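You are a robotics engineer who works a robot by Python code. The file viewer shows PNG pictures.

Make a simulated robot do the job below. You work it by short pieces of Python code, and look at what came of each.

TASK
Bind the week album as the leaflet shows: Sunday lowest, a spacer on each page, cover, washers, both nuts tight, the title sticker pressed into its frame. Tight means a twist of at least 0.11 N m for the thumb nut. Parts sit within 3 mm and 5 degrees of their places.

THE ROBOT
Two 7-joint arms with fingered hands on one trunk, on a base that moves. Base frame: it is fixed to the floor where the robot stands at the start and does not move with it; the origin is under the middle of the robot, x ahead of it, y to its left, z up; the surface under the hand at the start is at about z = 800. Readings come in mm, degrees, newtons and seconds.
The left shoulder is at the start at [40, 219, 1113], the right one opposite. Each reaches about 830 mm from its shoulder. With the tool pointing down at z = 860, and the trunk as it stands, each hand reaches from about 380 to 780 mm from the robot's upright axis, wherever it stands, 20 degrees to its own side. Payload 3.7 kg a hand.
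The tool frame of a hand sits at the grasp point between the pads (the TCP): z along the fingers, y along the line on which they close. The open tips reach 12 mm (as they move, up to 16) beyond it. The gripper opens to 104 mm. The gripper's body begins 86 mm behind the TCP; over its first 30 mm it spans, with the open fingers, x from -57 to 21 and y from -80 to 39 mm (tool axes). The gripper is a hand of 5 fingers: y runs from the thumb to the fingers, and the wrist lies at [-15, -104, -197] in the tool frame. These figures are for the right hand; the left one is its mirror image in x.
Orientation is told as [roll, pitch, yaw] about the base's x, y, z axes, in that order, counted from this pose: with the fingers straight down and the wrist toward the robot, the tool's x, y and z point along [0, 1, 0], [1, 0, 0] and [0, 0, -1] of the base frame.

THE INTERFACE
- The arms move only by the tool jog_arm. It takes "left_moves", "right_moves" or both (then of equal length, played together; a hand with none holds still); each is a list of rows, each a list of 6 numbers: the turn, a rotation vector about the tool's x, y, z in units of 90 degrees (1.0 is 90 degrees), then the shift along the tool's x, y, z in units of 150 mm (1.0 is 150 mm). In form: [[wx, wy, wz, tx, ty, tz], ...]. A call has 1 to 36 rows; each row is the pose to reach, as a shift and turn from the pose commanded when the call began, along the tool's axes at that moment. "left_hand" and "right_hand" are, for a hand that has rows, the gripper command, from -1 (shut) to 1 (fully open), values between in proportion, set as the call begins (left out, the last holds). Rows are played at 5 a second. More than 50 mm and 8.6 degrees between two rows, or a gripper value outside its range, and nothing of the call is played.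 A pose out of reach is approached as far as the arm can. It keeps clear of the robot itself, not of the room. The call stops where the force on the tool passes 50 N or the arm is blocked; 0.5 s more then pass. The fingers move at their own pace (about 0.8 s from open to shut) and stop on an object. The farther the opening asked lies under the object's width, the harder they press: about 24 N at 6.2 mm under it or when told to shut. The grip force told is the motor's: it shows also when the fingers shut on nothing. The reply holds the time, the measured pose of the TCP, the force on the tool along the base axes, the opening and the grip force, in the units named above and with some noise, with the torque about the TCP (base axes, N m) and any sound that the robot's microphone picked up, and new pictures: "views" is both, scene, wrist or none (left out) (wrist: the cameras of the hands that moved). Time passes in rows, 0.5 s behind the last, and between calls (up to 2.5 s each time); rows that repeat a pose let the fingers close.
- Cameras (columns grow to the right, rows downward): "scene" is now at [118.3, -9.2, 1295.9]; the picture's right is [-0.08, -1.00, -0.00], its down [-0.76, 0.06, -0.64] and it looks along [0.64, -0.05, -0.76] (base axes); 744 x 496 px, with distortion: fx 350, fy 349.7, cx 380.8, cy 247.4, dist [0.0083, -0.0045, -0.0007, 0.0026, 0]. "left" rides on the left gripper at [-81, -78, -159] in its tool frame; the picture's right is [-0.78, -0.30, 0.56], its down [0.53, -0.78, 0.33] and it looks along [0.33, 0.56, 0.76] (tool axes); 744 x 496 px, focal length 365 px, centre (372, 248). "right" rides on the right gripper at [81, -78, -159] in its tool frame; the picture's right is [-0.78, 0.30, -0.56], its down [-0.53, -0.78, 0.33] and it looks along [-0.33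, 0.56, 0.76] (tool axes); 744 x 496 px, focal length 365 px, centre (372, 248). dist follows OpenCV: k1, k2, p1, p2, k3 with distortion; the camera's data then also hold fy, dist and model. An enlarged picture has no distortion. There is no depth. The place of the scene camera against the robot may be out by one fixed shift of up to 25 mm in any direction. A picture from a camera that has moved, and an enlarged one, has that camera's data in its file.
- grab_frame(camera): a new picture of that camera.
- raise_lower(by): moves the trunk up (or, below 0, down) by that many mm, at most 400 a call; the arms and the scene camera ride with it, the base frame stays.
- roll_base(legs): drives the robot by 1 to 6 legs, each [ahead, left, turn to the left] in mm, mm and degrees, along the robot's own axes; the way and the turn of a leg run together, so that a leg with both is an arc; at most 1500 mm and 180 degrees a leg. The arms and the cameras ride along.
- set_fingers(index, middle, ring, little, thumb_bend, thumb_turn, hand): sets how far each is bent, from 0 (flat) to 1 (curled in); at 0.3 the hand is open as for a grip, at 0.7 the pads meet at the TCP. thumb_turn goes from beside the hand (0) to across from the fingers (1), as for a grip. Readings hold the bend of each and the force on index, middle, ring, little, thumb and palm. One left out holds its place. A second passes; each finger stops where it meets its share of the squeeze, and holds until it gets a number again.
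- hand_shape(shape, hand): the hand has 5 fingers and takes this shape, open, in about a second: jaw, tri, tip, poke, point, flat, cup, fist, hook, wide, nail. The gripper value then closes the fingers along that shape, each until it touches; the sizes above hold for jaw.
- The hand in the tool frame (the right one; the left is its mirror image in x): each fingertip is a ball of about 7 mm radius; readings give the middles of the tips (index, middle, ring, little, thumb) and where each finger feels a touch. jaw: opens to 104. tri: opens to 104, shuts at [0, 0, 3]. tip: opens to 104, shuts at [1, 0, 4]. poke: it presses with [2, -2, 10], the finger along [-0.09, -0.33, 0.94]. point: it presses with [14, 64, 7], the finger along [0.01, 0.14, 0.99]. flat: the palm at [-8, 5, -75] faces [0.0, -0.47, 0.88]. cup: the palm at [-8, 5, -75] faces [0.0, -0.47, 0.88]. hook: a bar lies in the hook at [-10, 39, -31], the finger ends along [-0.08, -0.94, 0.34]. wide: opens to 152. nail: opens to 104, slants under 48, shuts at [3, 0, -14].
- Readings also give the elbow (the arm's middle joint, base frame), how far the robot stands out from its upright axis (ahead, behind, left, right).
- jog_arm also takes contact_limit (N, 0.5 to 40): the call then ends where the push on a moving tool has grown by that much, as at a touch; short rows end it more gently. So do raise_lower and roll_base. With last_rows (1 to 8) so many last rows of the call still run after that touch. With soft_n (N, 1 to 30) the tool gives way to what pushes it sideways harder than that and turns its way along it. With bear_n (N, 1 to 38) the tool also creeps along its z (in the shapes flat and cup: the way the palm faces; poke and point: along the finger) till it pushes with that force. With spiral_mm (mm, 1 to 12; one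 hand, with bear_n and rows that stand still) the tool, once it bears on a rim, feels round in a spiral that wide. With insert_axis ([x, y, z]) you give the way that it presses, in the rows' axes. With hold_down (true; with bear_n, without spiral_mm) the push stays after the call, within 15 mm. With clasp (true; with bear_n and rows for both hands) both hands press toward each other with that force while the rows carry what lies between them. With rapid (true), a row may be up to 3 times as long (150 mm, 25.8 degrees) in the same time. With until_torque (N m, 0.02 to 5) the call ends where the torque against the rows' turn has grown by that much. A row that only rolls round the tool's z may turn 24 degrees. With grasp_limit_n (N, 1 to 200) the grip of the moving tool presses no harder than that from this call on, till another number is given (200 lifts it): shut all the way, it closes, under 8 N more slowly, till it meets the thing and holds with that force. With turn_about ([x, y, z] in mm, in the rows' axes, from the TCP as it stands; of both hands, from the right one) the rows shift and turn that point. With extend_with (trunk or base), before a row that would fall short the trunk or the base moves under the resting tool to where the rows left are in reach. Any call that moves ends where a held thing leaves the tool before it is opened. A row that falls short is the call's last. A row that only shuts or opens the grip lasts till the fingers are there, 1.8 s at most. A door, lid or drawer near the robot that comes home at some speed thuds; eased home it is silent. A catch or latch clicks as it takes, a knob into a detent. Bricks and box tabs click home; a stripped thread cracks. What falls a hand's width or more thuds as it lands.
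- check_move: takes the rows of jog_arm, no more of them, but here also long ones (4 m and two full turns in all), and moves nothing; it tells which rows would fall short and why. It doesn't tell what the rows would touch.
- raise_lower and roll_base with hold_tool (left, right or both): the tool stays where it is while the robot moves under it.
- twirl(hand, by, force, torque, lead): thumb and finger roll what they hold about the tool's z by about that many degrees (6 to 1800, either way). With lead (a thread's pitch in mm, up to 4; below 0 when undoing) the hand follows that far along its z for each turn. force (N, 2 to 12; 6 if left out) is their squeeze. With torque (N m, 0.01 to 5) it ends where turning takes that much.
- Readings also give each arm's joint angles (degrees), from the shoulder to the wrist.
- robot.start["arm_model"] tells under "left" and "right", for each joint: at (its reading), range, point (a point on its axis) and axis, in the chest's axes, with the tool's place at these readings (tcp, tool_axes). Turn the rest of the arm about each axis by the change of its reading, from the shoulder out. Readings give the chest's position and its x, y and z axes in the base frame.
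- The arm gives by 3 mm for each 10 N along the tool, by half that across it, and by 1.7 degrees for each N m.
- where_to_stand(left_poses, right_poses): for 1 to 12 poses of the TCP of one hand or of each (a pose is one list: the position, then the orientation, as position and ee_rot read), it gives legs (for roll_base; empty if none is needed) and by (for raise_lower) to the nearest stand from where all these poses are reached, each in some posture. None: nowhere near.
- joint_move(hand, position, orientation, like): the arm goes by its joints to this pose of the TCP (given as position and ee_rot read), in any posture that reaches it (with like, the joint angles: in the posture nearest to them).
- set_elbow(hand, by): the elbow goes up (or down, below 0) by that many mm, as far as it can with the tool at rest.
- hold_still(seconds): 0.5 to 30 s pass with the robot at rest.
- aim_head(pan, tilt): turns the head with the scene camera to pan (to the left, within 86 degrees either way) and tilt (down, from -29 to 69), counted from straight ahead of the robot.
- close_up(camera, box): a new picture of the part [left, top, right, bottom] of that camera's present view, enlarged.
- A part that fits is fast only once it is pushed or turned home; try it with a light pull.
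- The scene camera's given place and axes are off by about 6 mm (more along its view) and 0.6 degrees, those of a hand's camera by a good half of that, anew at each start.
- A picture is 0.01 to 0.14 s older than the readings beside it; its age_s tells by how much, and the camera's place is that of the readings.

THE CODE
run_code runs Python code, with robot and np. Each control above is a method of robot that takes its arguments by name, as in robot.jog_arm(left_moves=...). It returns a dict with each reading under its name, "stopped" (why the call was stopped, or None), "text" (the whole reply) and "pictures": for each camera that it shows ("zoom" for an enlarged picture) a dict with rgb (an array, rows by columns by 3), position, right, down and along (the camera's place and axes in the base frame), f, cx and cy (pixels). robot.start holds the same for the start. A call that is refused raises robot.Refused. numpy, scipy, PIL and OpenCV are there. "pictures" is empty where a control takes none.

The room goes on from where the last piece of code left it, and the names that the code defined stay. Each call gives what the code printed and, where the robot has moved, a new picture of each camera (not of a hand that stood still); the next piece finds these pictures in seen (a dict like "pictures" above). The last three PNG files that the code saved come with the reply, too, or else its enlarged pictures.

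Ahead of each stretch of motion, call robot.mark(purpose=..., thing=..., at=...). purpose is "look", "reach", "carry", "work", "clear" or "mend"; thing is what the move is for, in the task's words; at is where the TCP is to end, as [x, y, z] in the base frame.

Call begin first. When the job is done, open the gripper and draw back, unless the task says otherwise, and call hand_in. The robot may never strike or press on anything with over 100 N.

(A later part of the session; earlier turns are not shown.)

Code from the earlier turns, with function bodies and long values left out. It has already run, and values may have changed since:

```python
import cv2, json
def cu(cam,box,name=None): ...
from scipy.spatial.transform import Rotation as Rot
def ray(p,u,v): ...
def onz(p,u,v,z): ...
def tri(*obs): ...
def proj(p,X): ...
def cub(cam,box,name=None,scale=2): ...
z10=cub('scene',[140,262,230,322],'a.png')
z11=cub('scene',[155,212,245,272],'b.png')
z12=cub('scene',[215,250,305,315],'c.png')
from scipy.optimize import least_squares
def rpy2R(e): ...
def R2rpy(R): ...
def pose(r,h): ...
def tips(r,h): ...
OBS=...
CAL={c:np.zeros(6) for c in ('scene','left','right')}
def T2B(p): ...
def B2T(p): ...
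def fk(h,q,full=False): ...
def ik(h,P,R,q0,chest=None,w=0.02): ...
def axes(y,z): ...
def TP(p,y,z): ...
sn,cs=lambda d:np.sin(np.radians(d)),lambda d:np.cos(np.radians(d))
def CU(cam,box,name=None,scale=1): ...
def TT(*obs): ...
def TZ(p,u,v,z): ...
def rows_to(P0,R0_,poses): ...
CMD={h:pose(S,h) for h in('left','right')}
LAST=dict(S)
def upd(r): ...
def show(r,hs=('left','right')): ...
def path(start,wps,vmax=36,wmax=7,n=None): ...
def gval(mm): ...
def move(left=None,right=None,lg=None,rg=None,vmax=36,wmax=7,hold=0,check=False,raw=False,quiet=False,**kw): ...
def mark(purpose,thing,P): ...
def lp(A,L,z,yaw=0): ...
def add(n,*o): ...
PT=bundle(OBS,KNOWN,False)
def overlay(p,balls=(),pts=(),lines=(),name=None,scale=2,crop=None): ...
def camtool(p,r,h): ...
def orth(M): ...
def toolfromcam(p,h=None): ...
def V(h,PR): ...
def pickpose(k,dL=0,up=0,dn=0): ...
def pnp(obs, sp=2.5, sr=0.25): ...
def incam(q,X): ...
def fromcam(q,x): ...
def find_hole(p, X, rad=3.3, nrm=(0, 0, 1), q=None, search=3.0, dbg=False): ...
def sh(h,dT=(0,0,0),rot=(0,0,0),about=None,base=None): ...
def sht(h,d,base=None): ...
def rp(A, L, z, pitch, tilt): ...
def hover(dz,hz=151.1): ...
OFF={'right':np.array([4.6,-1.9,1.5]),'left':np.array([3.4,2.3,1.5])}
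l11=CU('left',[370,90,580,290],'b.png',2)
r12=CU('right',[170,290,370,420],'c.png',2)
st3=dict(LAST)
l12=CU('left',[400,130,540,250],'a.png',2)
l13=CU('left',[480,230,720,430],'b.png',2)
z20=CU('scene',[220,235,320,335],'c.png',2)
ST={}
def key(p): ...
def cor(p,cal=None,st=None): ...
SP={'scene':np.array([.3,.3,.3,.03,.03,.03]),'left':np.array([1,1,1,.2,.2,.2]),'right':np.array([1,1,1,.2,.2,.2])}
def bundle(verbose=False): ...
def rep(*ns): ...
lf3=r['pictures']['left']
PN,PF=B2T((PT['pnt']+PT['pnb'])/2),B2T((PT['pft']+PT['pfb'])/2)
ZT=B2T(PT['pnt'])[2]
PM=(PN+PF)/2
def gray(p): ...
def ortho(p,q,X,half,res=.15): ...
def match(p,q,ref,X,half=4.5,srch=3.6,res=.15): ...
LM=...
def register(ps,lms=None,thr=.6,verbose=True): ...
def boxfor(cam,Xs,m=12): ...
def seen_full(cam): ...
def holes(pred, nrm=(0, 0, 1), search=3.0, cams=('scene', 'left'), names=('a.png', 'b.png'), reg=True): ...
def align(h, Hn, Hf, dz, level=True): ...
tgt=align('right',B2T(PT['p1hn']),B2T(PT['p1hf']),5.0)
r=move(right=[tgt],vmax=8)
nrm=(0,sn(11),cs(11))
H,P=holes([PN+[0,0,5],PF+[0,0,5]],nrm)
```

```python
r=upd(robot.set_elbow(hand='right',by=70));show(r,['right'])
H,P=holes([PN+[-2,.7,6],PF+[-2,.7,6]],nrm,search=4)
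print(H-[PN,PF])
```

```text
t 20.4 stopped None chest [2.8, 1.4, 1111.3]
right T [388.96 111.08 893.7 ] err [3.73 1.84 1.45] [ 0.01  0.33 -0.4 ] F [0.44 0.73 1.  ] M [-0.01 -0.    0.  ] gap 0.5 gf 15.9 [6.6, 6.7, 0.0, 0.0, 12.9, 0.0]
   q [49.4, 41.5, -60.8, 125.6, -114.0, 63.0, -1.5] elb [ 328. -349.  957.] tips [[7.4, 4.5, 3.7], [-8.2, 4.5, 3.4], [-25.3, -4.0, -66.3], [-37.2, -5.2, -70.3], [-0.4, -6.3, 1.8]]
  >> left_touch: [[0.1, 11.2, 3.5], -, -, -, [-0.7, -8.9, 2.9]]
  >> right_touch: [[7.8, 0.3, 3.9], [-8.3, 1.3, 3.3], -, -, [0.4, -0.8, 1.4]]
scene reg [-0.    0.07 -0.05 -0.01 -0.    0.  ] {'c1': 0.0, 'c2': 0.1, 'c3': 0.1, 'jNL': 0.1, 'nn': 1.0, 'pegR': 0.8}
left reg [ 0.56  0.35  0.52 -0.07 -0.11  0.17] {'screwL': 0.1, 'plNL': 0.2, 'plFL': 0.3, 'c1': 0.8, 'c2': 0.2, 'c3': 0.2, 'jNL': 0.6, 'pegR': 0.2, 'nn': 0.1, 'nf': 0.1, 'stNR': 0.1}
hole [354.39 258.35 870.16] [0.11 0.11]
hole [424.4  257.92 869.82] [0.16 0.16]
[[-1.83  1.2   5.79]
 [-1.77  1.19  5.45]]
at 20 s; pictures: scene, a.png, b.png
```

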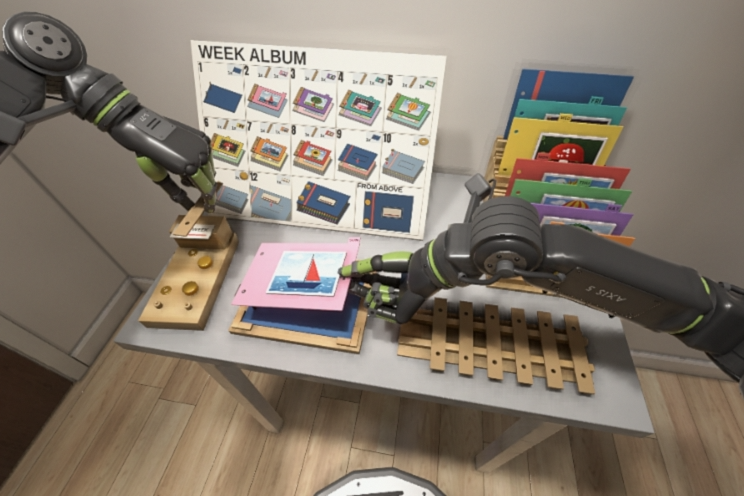

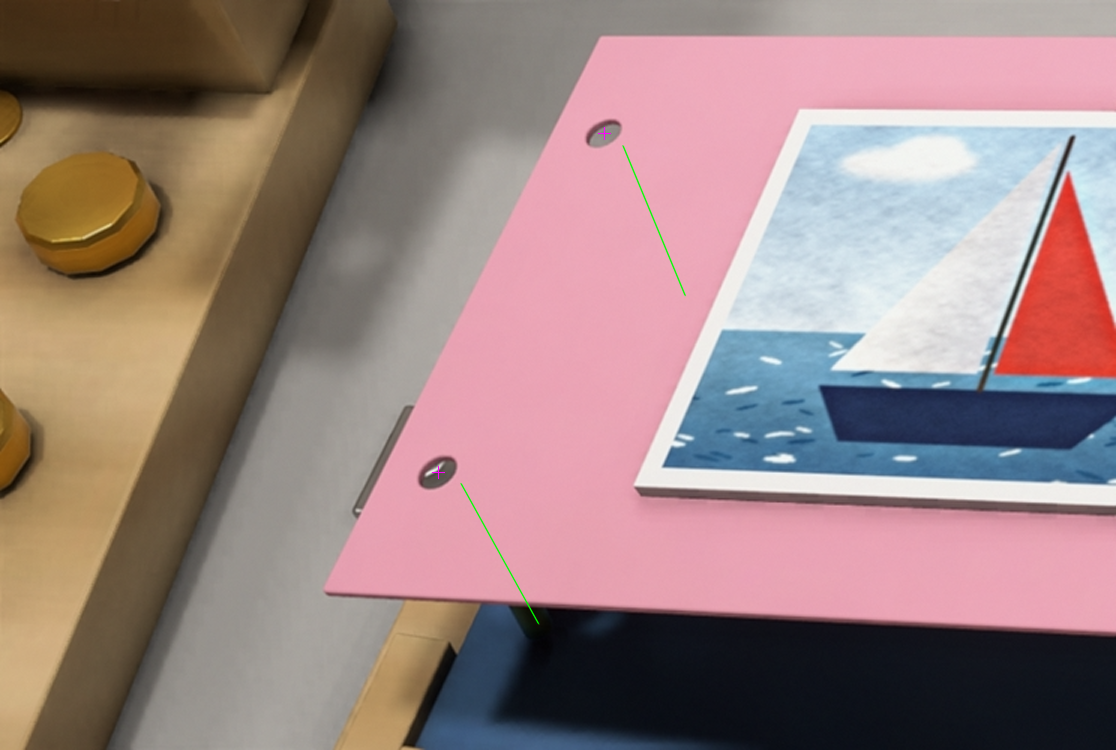

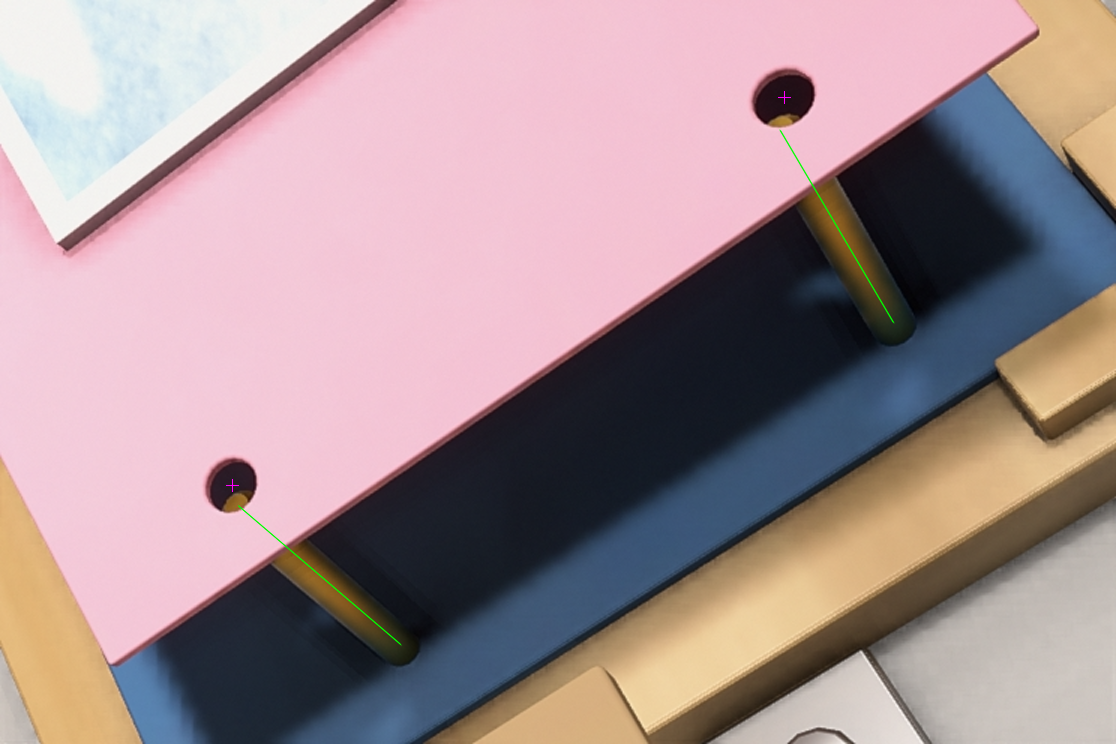

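```python
tgt=align('right',H[0],H[1],3.0,level=False)
r=move(right=[tgt],vmax=8)
H,P=holes([PN+[0,0,3],PF+[0,0,3]],nrm,search=2.5)
print(H-[PN,PF])
```

```text
shift [ 1.8  -1.19 -2.62] yaw 0.01 pitch 0 len 70.01
t 21.4 stopped None chest [2.8, 1.4, 1111.3]
right T [391.17 107.09 889.7 ] err [ 4.11 -0.96  0.07] [ 0.21  0.33 -0.3 ] F [-0.41  0.   -0.9 ] M [-0.01  0.01  0.02] gap 0.5 gf 15.8 [6.6, 6.7, 0.0, 0.0, 12.9, 0.0]
   q [49.0, 42.0, -60.6, 124.9, -113.4, 62.5, -2.8] elb [ 328. -351.  959.] tips [[7.4, 4.5, 3.7], [-8.2, 4.5, 3.4], [-25.3, -4.0, -66.3], [-37.2, -5.2, -70.3], [-0.4, -6.3, 1.8]]
  >> left_touch: [[0.3, 10.7, 4.2], -, -, -, [0.3, -8.8, 2.6]]
  >> right_touch: [[8.5, 0.6, 4.4], [-7.3, 0.3, 3.4], -, -, [-0.6, -1.6, 1.8]]
scene reg [ 0.01  0.01 -0.05 -0.    0.    0.01] {'c1': 0.3, 'c2': 0.2, 'c3': 0.2, 'jNL': 0.2, 'nn': 0.9, 'pegR': 0.7}
left reg [ 0.61  0.31  0.51 -0.07 -0.11  0.17] {'screwL': 0.1, 'plNL': 0.3, 'plFL': 0.4, 'c1': 0.4, 'c2': 0.3, 'c3': 0.2, 'jNL': 0.8, 'pegR': 0.1, 'nn': 0.1, 'nf': 0.1, 'stNR': 0.0}
hole [357.48 255.66 867.1 ] [0.09 0.09]
hole [427.51 255.37 866.77] [0.2 0.2]
[[ 1.27 -1.5   2.73]
 [ 1.34 -1.37  2.4 ]]
at 21 s; pictures: scene, right, a.png, b.png
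```

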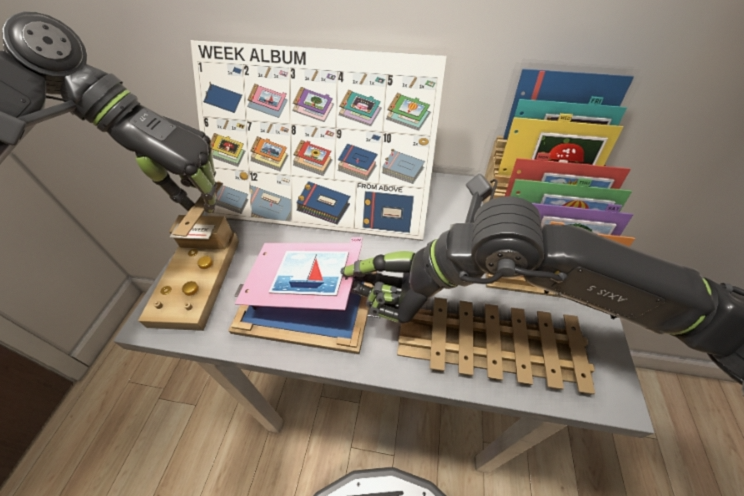

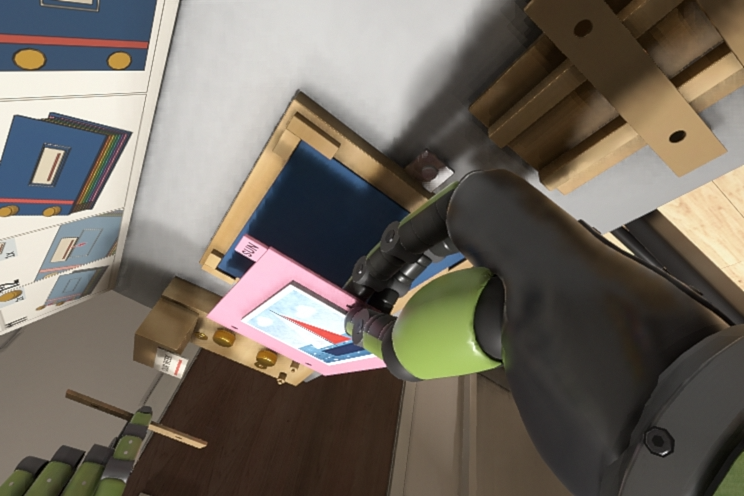

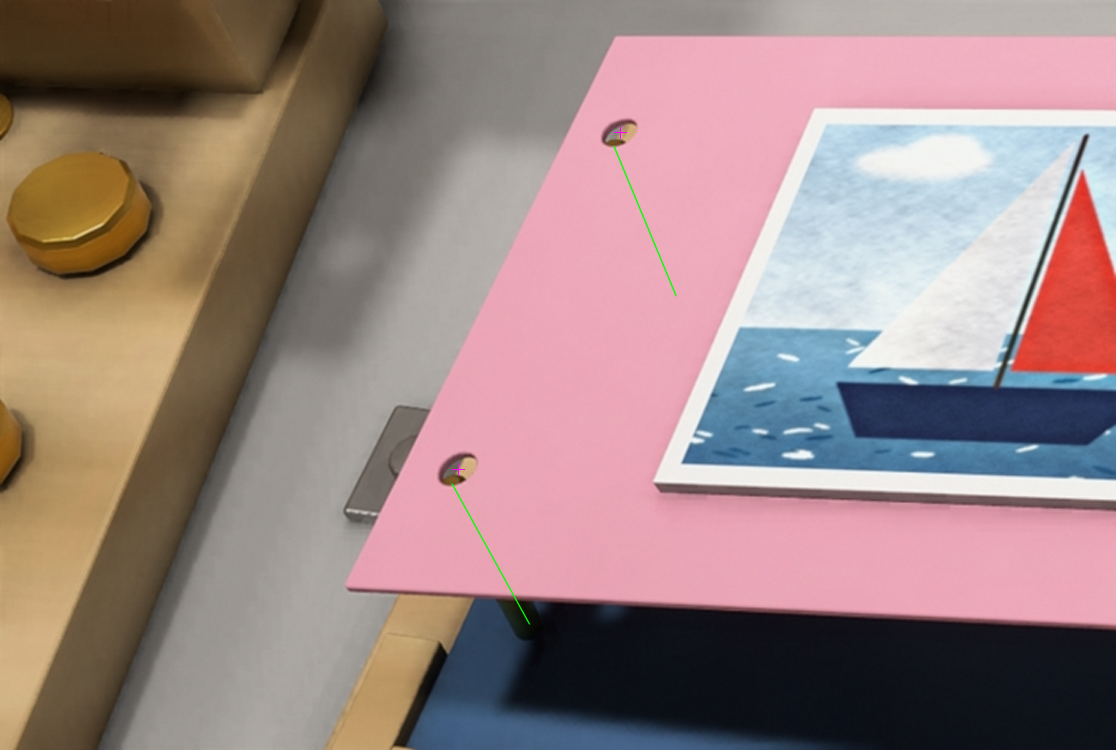

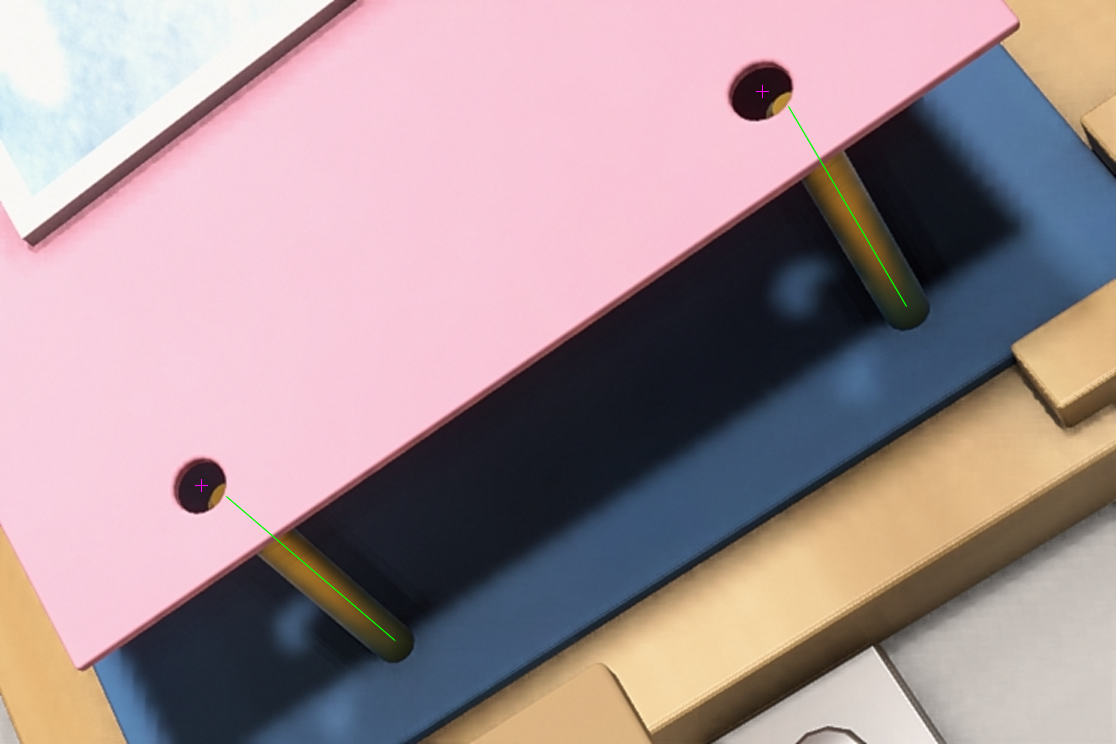

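```python
st4=dict(LAST)
rn=seen_full('right')
m3=(PT['p1hn']+PT['p1hf'])/2;m4=T2B(H.mean(0))
print('hole in right cam',incam(cor(r12),m3),incam(cor(rn),m4))
for s_,m,p in((st3,m3,r12),(st4,m4,rn)):
    P_,R_=pose(s_,'right');print('reported',R_.T@(m-P_),end=' ')
    pf,Rf=fk('right',s_['right_joint angles']);cR=np.array(s_['chest axes']).T;print('fk',(cR@Rf).T@(m-cR@pf-s_['chest position']),end=' ')
    P_,R_=toolfromcam(p);print('cam',R_.T@(m-P_))
print(B2T(st3['left_position']),B2T(st4['left_position']),B2T(toolfromcam(l12)[0]),B2T(toolfromcam(P['left'])[0]))
print(r['text'])
```

```text
hole in right cam [-87.3   84.94 303.75] [-84.93  85.76 303.43]
reported [ -5.25  -2.35 150.53] fk [ -3.89  -0.92 148.92] cam [ -2.69  -1.15 149.52]
reported [ -4.68  -2.83 150.07] fk [ -3.88  -2.12 148.59] cam [ -4.85  -1.27 148.22]
[449.25 346.77 933.1 ] [449.23 346.86 933.1 ] [448.27 348.79 933.4 ] [448.26 348.87 933.42]
clock: 21.4
left_position: [518.6, 230.6, 933.1]
left_ee_rot: [0.2, 0.0, -104.0]
left_force: [0.3, 0.6, 0.8]
left_moment: [-0.01, 0.02, 0.01]
left_finger_gap: 16.1
left_gripper_force: 8.4
left_shape: tip
left_bend: [0.63, 1.0, 1.0, 1.0, 0.65, 1.0]
left_finger forces: [6.6, 0.1, 0.0, 0.0, 6.7, 0.0]
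left_fingertips: [[0.0, 15.3, 3.3], [7.8, -2.4, -57.7], [24.9, -4.7, -64.7], [37.5, -5.9, -70.9], [-0.2, -15.1, 2.9]]
left_touch: [[0.3, 10.7, 4.2], -, -, -, [0.3, -8.8, 2.6]]
left_joint angles: [75.7, 41.3, -59.1, 68.4, 108.5, -97.5, -74.8]
left_elbow: [283.4, 417.8, 1057.6]
right_position: [405.4, 11.4, 889.7]
right_ee_rot: [2.0, 80.2, -104.0]
right_force: [-0.4, 0.1, -0.9]
right_moment: [-0.01, 0.01, 0.02]
right_finger_gap: 0.5
right_gripper_force: 15.8
right_shape: tri
right_bend: [0.7, 0.71, 1.0, 1.0, 0.7, 1.0]
right_finger forces: [6.6, 6.7, 0.0, 0.0, 12.9, 0.0]
right_fingertips: [[7.4, 4.5, 3.7], [-8.2, 4.5, 3.4], [-25.3, -4.0, -66.3], [-37.2, -5.2, -70.3], [-0.4, -6.3, 1.8]]
right_touch: [[8.5, 0.6, 4.4], [-7.3, 0.3, 3.4], -, -, [-0.6, -1.6, 1.8]]
right_joint angles: [49.0, 42.0, -60.6, 124.9, -113.4, 62.5, -2.8]
right_elbow: [235.3, -418.6, 958.6]
right joints allow a turn about the tool's z of: [340.0, -50.0]
trunk travel left (down, up): [-350.0, 121.0]
robot x, y, heading: [2.8, -2.2, -0.0]
stands out: [611.0, 374.0, 490.0, 492.0]
chest position: [2.8, 1.4, 1111.3]
chest axes: [[1.0, 0.0, -0.0021], [0.0, 1.0, -0.0005], [0.0021, 0.0005, 1.0]]
head pan, tilt: [-4.4, 49.8]
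at 21 s; pictures: none, as the robot has not moved
```

```python
a=sh('right',(-1.0,1.1,-0.3));b=sh('right',(-1.0,1.1,-3));c=sh('right',(-1.0,1.1,-7))
r=move(right=[a,b,c],raw=True,contact_limit=4)
H,P=holes([PN+[0,0,-2],PF+[0,0,-2]],nrm,search=4)
print(H-[PN,PF])
```

```text
t 22.5 stopped None chest [2.7, 1.4, 1111.3]
right T [389.04 108.22 883.2 ] err [ 2.99 -0.93  0.57] [ 0.11  0.37 -0.21] F [ 0.15  0.65 -0.3 ] M [-0.02  0.    0.  ] gap 0.0 gf 16.2 [7.2, 6.7, 0.0, 0.0, 13.2, 0.1]
   q [48.1, 41.8, -61.1, 124.7, -114.5, 61.8, -3.0] elb [ 324. -350.  950.] tips [[7.4, 4.5, 3.7], [-8.2, 4.5, 3.4], [-25.3, -4.0, -66.3], [-37.2, -5.2, -70.3], [-0.4, -6.3, 1.8]]
  >> left_touch: [[0.1, 11.0, 3.9], -, -, -, [-0.2, -8.9, 2.4]]
  >> right_touch: [[8.3, 1.1, 3.9], [-8.3, 1.0, 3.2], -, -, [0.4, -0.6, 2.5]]
scene reg [ 0.02  0.05 -0.05 -0.   -0.    0.  ] {'c1': 0.1, 'c2': 0.1, 'c3': 0.1, 'jNL': 0.1, 'nn': 1.1, 'pegR': 0.8}
left reg [ 0.62  0.28  0.51 -0.07 -0.11  0.16] {'screwL': 0.1, 'plNL': 0.2, 'plFL': 0.3, 'c1': 0.0, 'c2': 0.1, 'c3': 0.1, 'jNL': 0.3, 'pegR': 0.1, 'nn': 0.1, 'nf': 0.0, 'stNR': 0.1}
hole [356.12 256.69 860.39] [0.16 0.16]
hole [426.21 256.32 859.48] [0.24 0.24]
[[-0.09 -0.47 -3.98]
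 [ 0.04 -0.42 -4.89]]
at 22 s; pictures: scene, right, a.png, b.png
```

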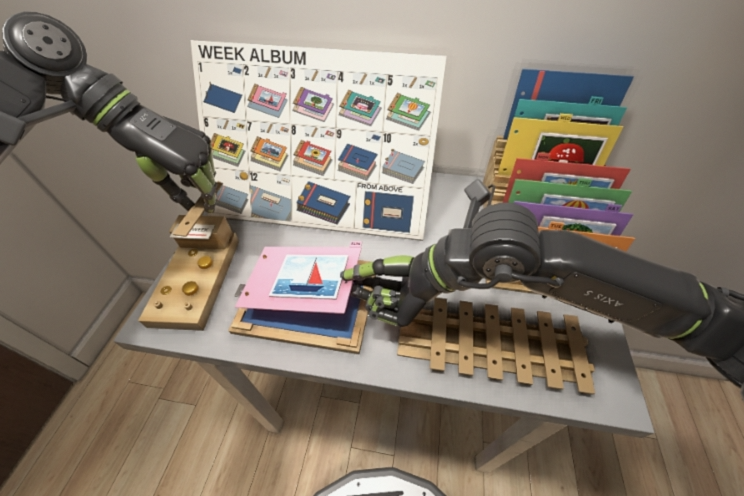

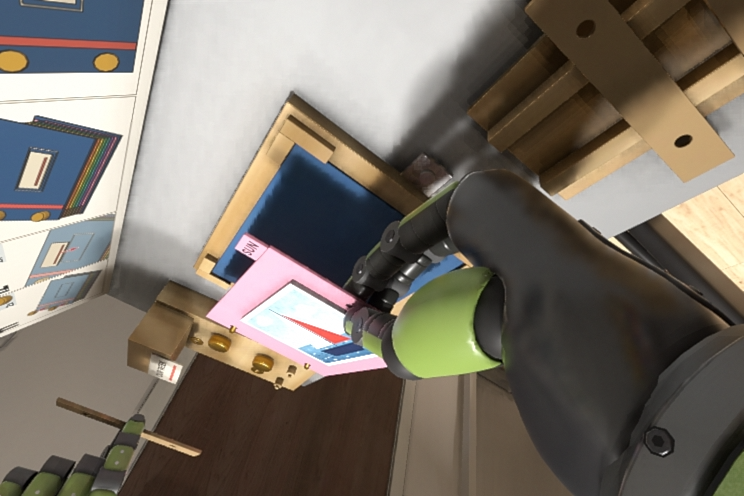

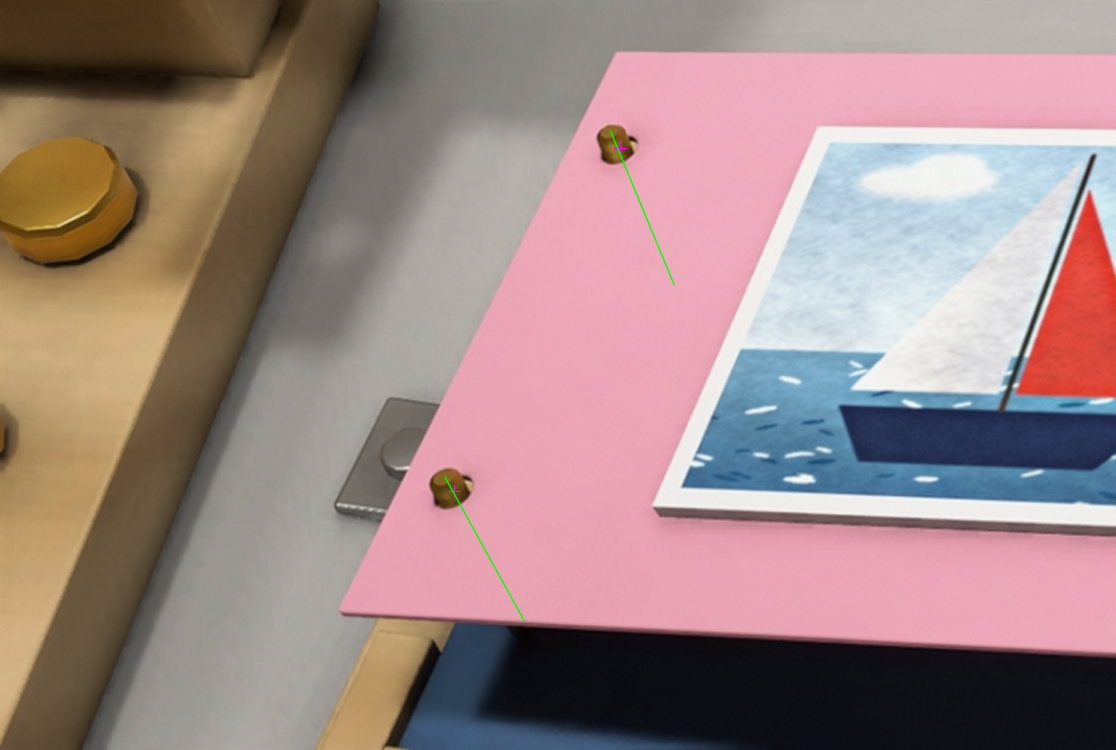

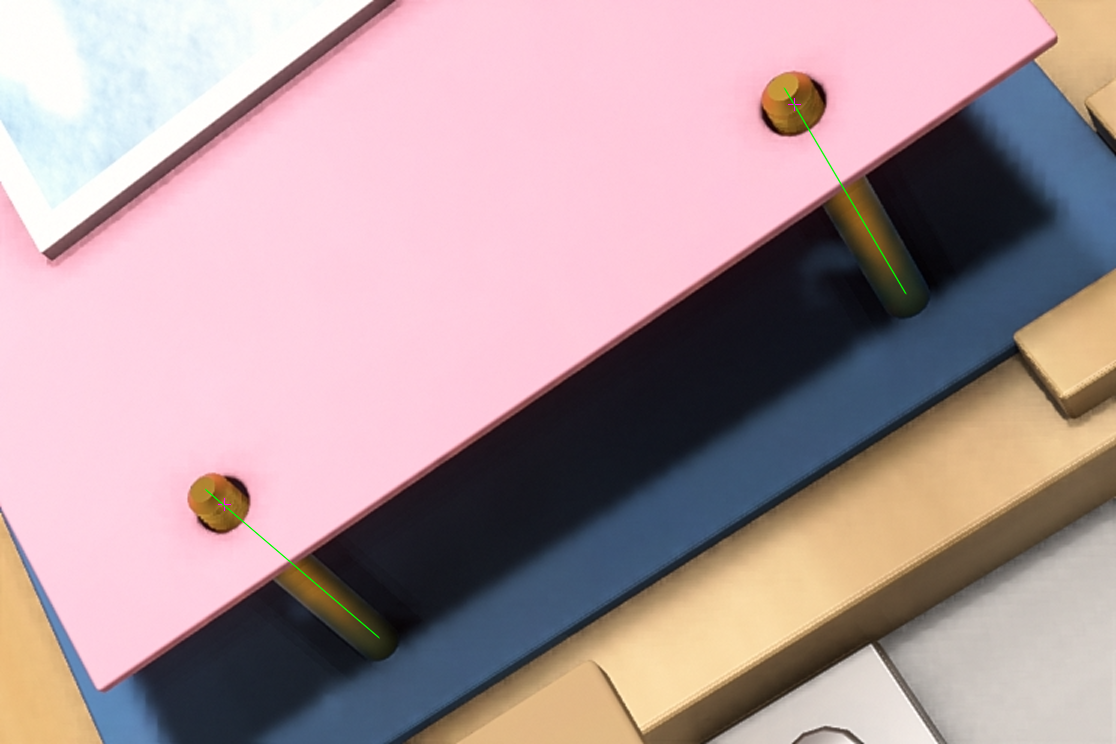

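```python
TH1=CMD['right']
r=move(right=[sh('right',(0,0.3,-26))],vmax=9,contact_limit=5)
if not r['stopped']:
    mark('clear','Sunday page',sh('right',(0,-32,0))[0])
    r=move(right=[CMD['right'],sh('right',(0,-2,0)),sh('right',(0,-7,0)),sh('right',(0,-13,0)),sh('right',(0,-21,0.5)),sh('right',(0,-32,3))],raw=True,rg=10,views='both')
```

```text
t 24.0 stopped None chest [2.7, 1.4, 1111.3]
right T [390.16 109.11 856.8 ] err [ 4.11 -0.34  0.17] [ 0.21  0.32 -0.4 ] F [-0.27  0.24  0.  ] M [-0.03 -0.01 -0.01] gap 0.0 gf 15.8 [6.9, 6.7, 0.1, 0.1, 13.3, 0.1]
   q [45.1, 41.8, -62.6, 122.9, -117.2, 59.0, -5.0] elb [ 316. -352.  944.] tips [[7.4, 4.5, 3.7], [-8.2, 4.5, 3.4], [-25.3, -4.0, -66.3], [-37.2, -5.2, -70.3], [-0.4, -6.3, 1.8]]
  >> left_touch: [[-0.1, 11.0, 3.7], -, -, -, [0.2, -8.7, 2.8]]
  >> right_touch: [[7.8, 1.5, 3.4], [-6.8, 0.5, 2.9], -, -, [-0.2, -0.8, 2.4]]
t 26.3 stopped None chest [2.4, 1.1, 1111.3]
right T [387.32  75.99 859.7 ] err [ 1.27 -1.45  0.07] [ 0.21  0.28 -0.4 ] F [0.42 1.65 0.3 ] M [ 0.06 -0.02 -0.01] gap 11.6 gf 0.0 [0.1, 0.1, 0.0, 0.0, 0.1, 0.0]
   q [43.6, 48.2, -60.8, 126.0, -113.4, 57.1, -8.1] elb [ 302. -385.  955.] tips [[8.9, 11.1, 4.4], [-7.5, 11.7, 3.1], [-25.1, -5.8, -60.4], [-37.4, -6.5, -66.7], [0.0, -12.0, 2.6]]
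  >> left_touch: [[-0.7, 10.9, 3.7], -, -, -, [0.4, -9.3, 2.5]]
at 26 s; pictures: scene, right
```

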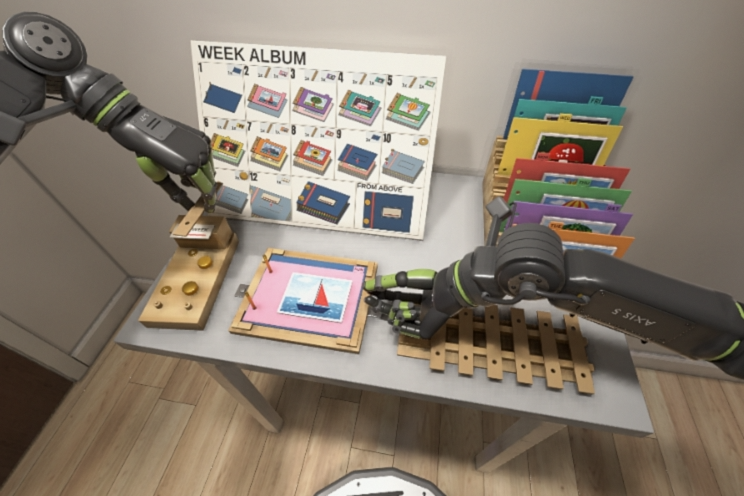

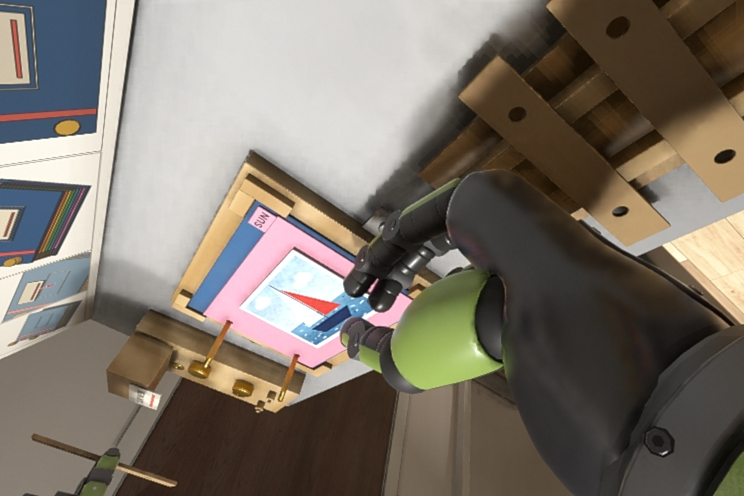

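```python
z21=CU('scene',[220,235,395,360],'a.png',2)
l14=CU('left',[340,130,560,350],'b.png',2)
r13=CU('right',[20,290,330,496],'c.png',2)
```

```text
at 26 s; pictures: a.png, b.png, c.png
```

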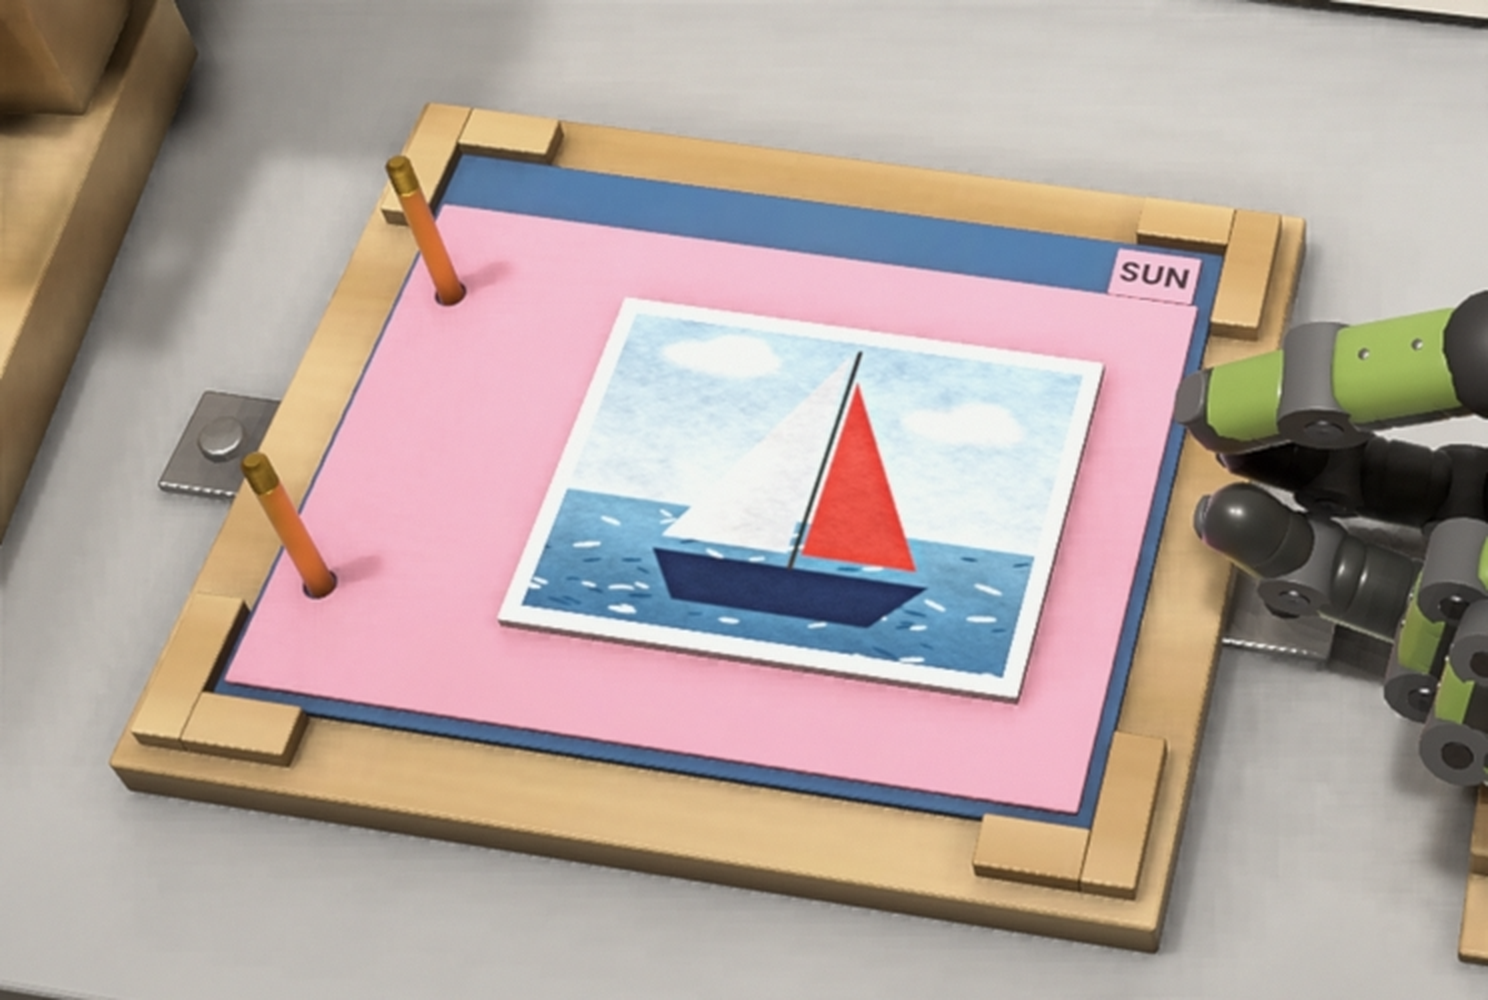

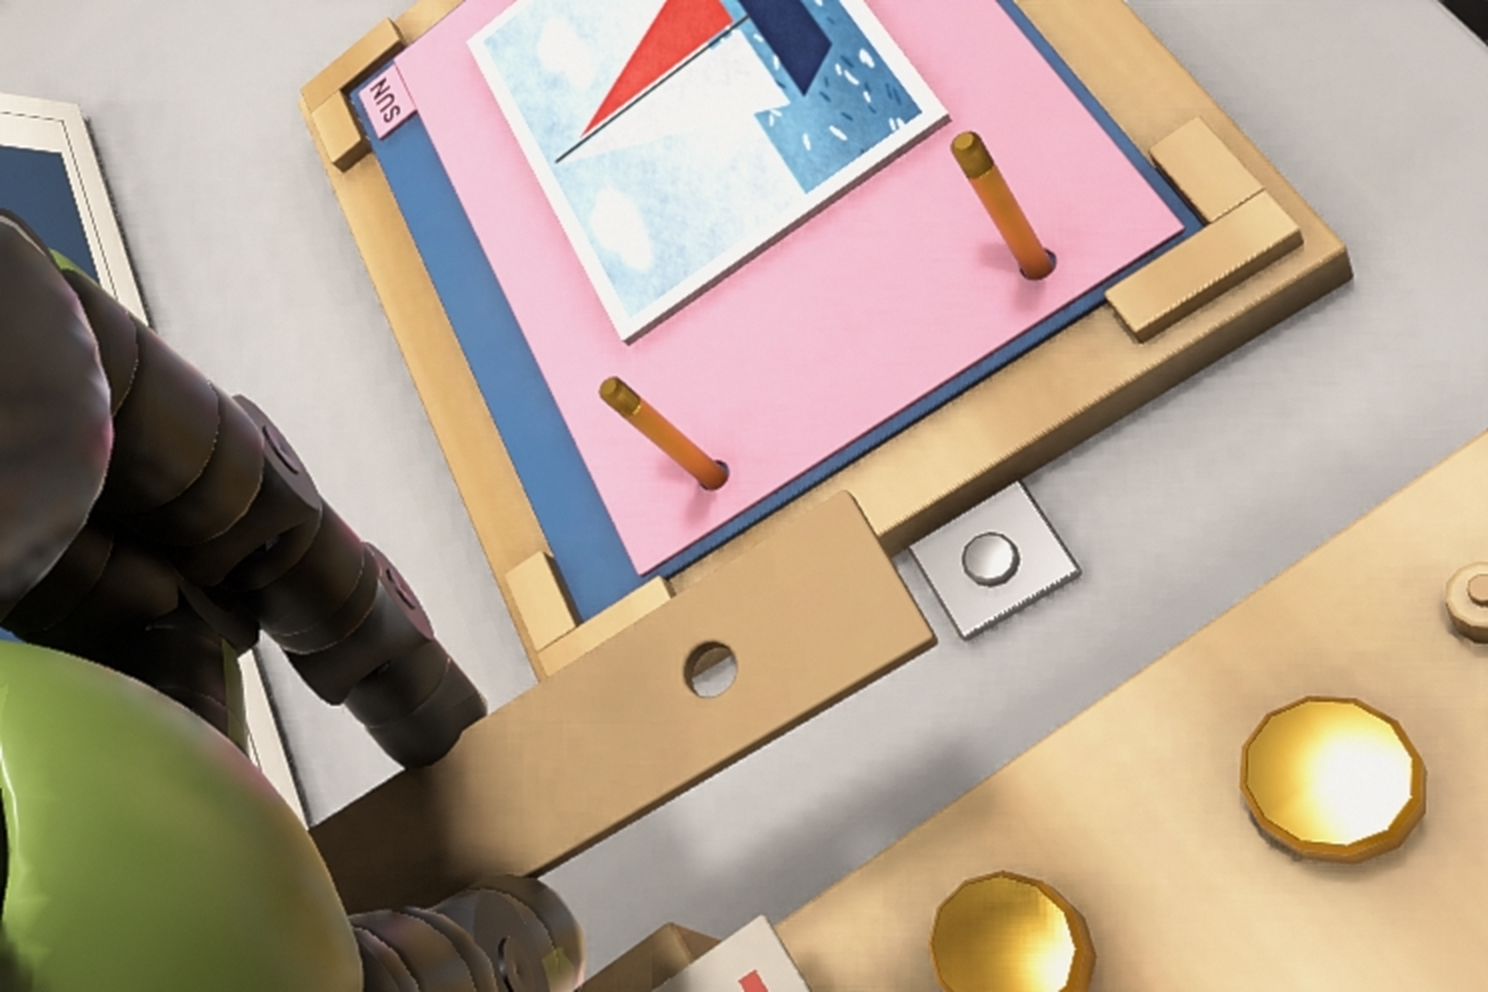

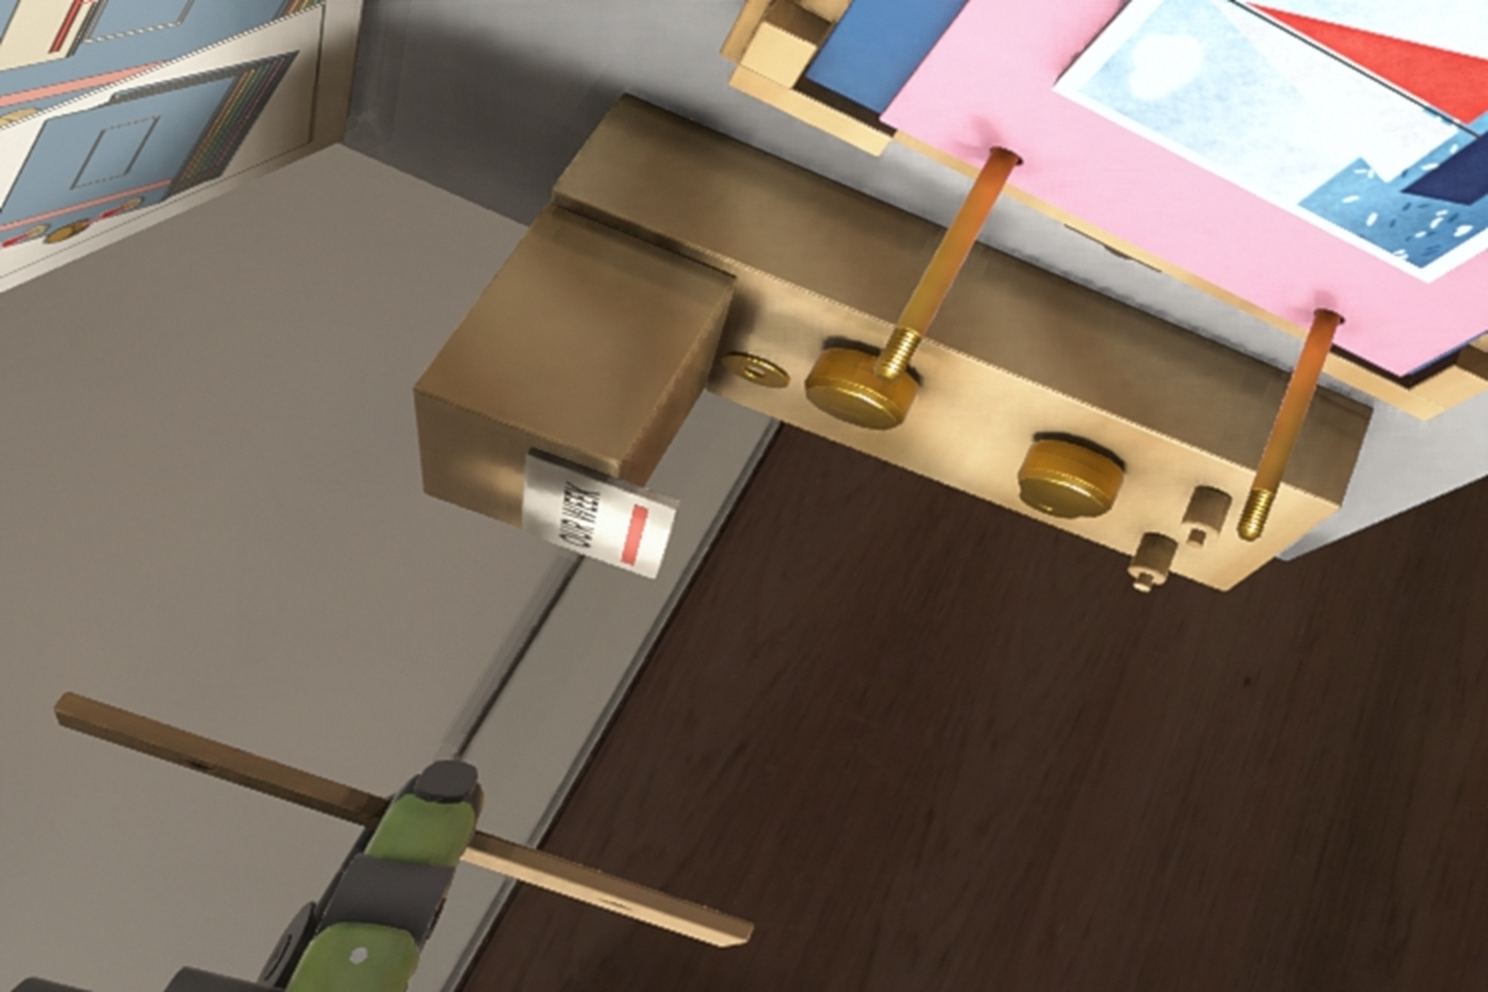

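```python
register([l14,CU('left',[480,230,720,430])]);register([z21])
ex=[p for p in (l14,z21,r13)]
add('pft',(z21,398,164),(l14,610,386),(r13,885,374));add('pnt',(z21,254,461),(l14,964,140),(r13,1247,536))
add('nn',(r13,1066,495),(l14,1332,771));add('nf',(r13,857,406),(l14,1004,944));add('wf',(r13,756,371));add('pegR',(r13,1194,543));add('pegL',(r13,1141,588));add('stNR',(r13,680,502),(l14,764,916))
add('screwL',(l14,990,557),(z21,220,436));add('c3',(l14,1302,236),(z21,133,732));add('jNL',(l14,1347,250),(z21,110,763));add('c1',(l14,1151,149),(z21,304,709))
add('k_ph',(z21,624,298),(l14,623,335),(r13,1054,90));add('k_phN',(z21,499,617),(l14,949,112),(r13,1428,281));add('k_FL',(z21,443,205),(l14,640,575),(r13,880,120))
add('jFR',(z21,1305,218),(l14,301,90))
bundle();rep('pnb','pfb','pnt','pft','k_ph','k_phN','k_FL','nn','nf','wf','stNR','screwL','s1n')
PN,PF=B2T((2*PT['pnt']+PT['pnb'])/3),B2T((2*PT['pft']+PT['pfb'])/3);ZT=B2T(PT['pnt'])[2];PN[2]=PF[2]=ZT;PM=(PN+PF)/2;print(PN,PF)
# spacer in the waiting hand
for u,v in((710,668),(848,490),(935,636)): print(TZ(l14,u/2,v/2,931.5))
print(TT((l14,848/2,490/2),(r13,742/2,946/2)),B2T(LAST['left_position']))
```

```text
left reg [ 0.34  0.2   0.53 -0.09 -0.08  0.15] {'screwL': 0.1, 'plNL': 0.1, 'plFL': 0.2, 'c1': 1.4, 'c2': 0.2, 'c3': 0.1, 'jNL': 0.1, 'pegR': 0.0, 'pegL': 0.1, 'nn': 0.0, 'nf': 0.1, 'wn': 0.1}
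scene reg [-0.    0.07 -0.05 -0.01 -0.   -0.  ] {'c1': 0.1, 'c2': 0.1, 'c3': 0.0, 'jNL': 0.1, 'screwL': 0.8}
{'scene': array([-0.05,  0.08, -1.76, -0.54,  0.21,  0.2 ]), 'left': array([-4.71,  0.54, -0.95, -0.06, -0.18,  0.07]), 'right': array([ 1.41,  1.  ,  2.73, -0.57,  0.08,  0.07])}
('left', np.float64(289.7), np.float64(20.6), np.float64(1028.2)) [-0.27 -0.78 -0.26  0.07  0.01 -0.07]
('left', np.float64(390.4), np.float64(-32.4), np.float64(1311.5)) [-0.96  0.45 -1.16  0.01  0.01 -0.02]
('left', np.float64(457.6), np.float64(327.4), np.float64(1092.5)) [ 0.01  0.07  0.66 -0.1  -0.02  0.02]
('left', np.float64(457.8), np.float64(327.6), np.float64(1092.4)) [ 0.73  0.23  0.38 -0.02 -0.13  0.14]
('right', np.float64(297.3), np.float64(-234.3), np.float64(1279.9)) [-0.16 -0.34  0.5  -0.13  0.09  0.13]
('right', np.float64(422.1), np.float64(-577.3), np.float64(1024.0)) [ 1.78 -0.17  0.   -0.05  0.03  0.02]
('right', np.float64(432.1), np.float64(-176.2), np.float64(966.2)) [-0.6   0.82 -0.23  0.01 -0.06 -0.1 ]
('scene', np.float64(118.3), np.float64(-9.2), np.float64(1295.9)) [0.   0.03 0.3  0.01 0.   0.02]
('scene', np.float64(118.8), np.float64(-9.9), np.float64(1294.4)) [-0.06 -0.06 -0.07 -0.   -0.   -0.04]
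('scene', np.float64(119.2), np.float64(-7.3), np.float64(1294.9)) [ 0.01 -0.05 -0.16  0.01  0.    0.01]
('scene', np.float64(119.5), np.float64(-6.8), np.float64(1295.7)) [ 0.04  0.08 -0.01 -0.01  0.    0.  ]
pnb [355.35 256.9  816.81] [0.3, 0.4, 0.8, 0.4, 1.0]
pfb [425.35 256.5  816.79] [0.6, 0.2, 1.0, 1.2]
pnt [355.32 256.83 862.47] [0.4, 0.0, 0.4, 0.3, 1.0, 0.4]
pft [425.36 256.42 862.41] [0.1, 0.7, 1.0, 0.2, 0.4]
k_ph [427.49 218.36 821.9 ] [0.7, 0.5, 0.3]
k_phN [351.97 218.97 821.26] [0.4, 0.4, 0.2]
k_FL [447.47 266.45 818.55] [1.0, 0.3, 0.4]
nn [365.68 363.2  836.85] [0.5, 0.5, 1.2, 1.0]
nf [416.8  364.06 837.  ] [0.6, 0.4, 1.7, 0.2]
wf [436.66 398.59 827.54] [0.2, 0.6, 1.4]
stNR [438.78 353.61 869.65] [0.4, 0.9, 0.5, 0.5, 0.3]
screwL [390.65 295.93 806.76] [0.4, 0.7, 0.2, 0.1, 1.0]
s1n [326.2   11.82 819.11] [0.1, 0.4, 0.4, 0.4, 0.4]
[355.33 256.85 862.47] [425.36 256.45 862.47]
[413.69 346.31 931.5 ]
[390.95 336.69 931.5 ]
[390.92 356.45 931.5 ]
(array([390.68, 338.4 , 934.6 ]), array([0.12, 0.12])) [449.11 346.52 933.2 ]
at 26 s; pictures: 133_zoom.png
```

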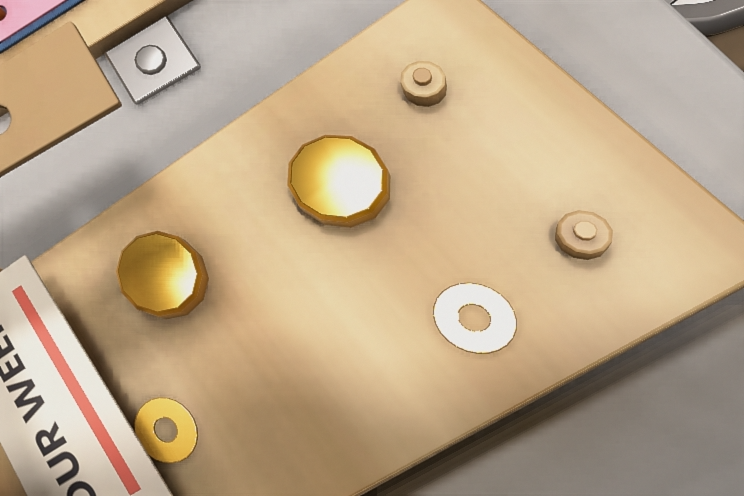

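```python
SPO=np.array([3.5,2.6,-1.0]);OFF['left']=np.array([3.0,2.4,1.0])
PY=np.degrees(np.arctan2(*(PF-PN)[[1,0]]))
t=PM+[0,0,9]-SPO
mark('carry','spacer',T2B(t))
r=move(left=[lp(t[0]+12,t[1]+20,t[2]+22,PY),lp(*t,PY)],vmax=26,views='both')
Xs=[T2B(PN+[-25,0,9]),T2B(PF+[25,0,9]),T2B(PN-[0,0,20]),T2B(PF-[0,0,20])]
zs=CU('scene',boxfor('scene',Xs,12),'a.png',2);ls=CU('left',boxfor('left',Xs,30),'b.png',2);rs=CU('right',boxfor('right',Xs,15),'c.png',2)
```

```text
t 28.7 stopped None chest [1.6, -0.0, 1111.9]
left T [392.16 255.45 870.4 ] err [ 5.31  1.4  -2.07] [-0.4  -0.2  -0.37] F [-0.71 -0.48 -0.2 ] M [-0.01 -0.    0.  ] gap 17.7 gf 8.5 [6.8, 0.0, 0.1, 0.1, 6.9, 0.0]
   q [64.3, 46.1, -61.2, 94.6, 105.7, -82.0, -61.4] elb [ 142.  484. 1019.] tips [[0.0, 15.3, 3.3], [7.8, -2.4, -57.7], [24.9, -4.7, -64.7], [37.5, -5.9, -70.9], [-0.2, -15.1, 2.9]]
  >> left_touch: [[-0.4, 10.3, 4.1], -, -, -, [-0.4, -9.8, 2.1]]
at 29 s; pictures: scene, left, a.png, b.png, c.png
```

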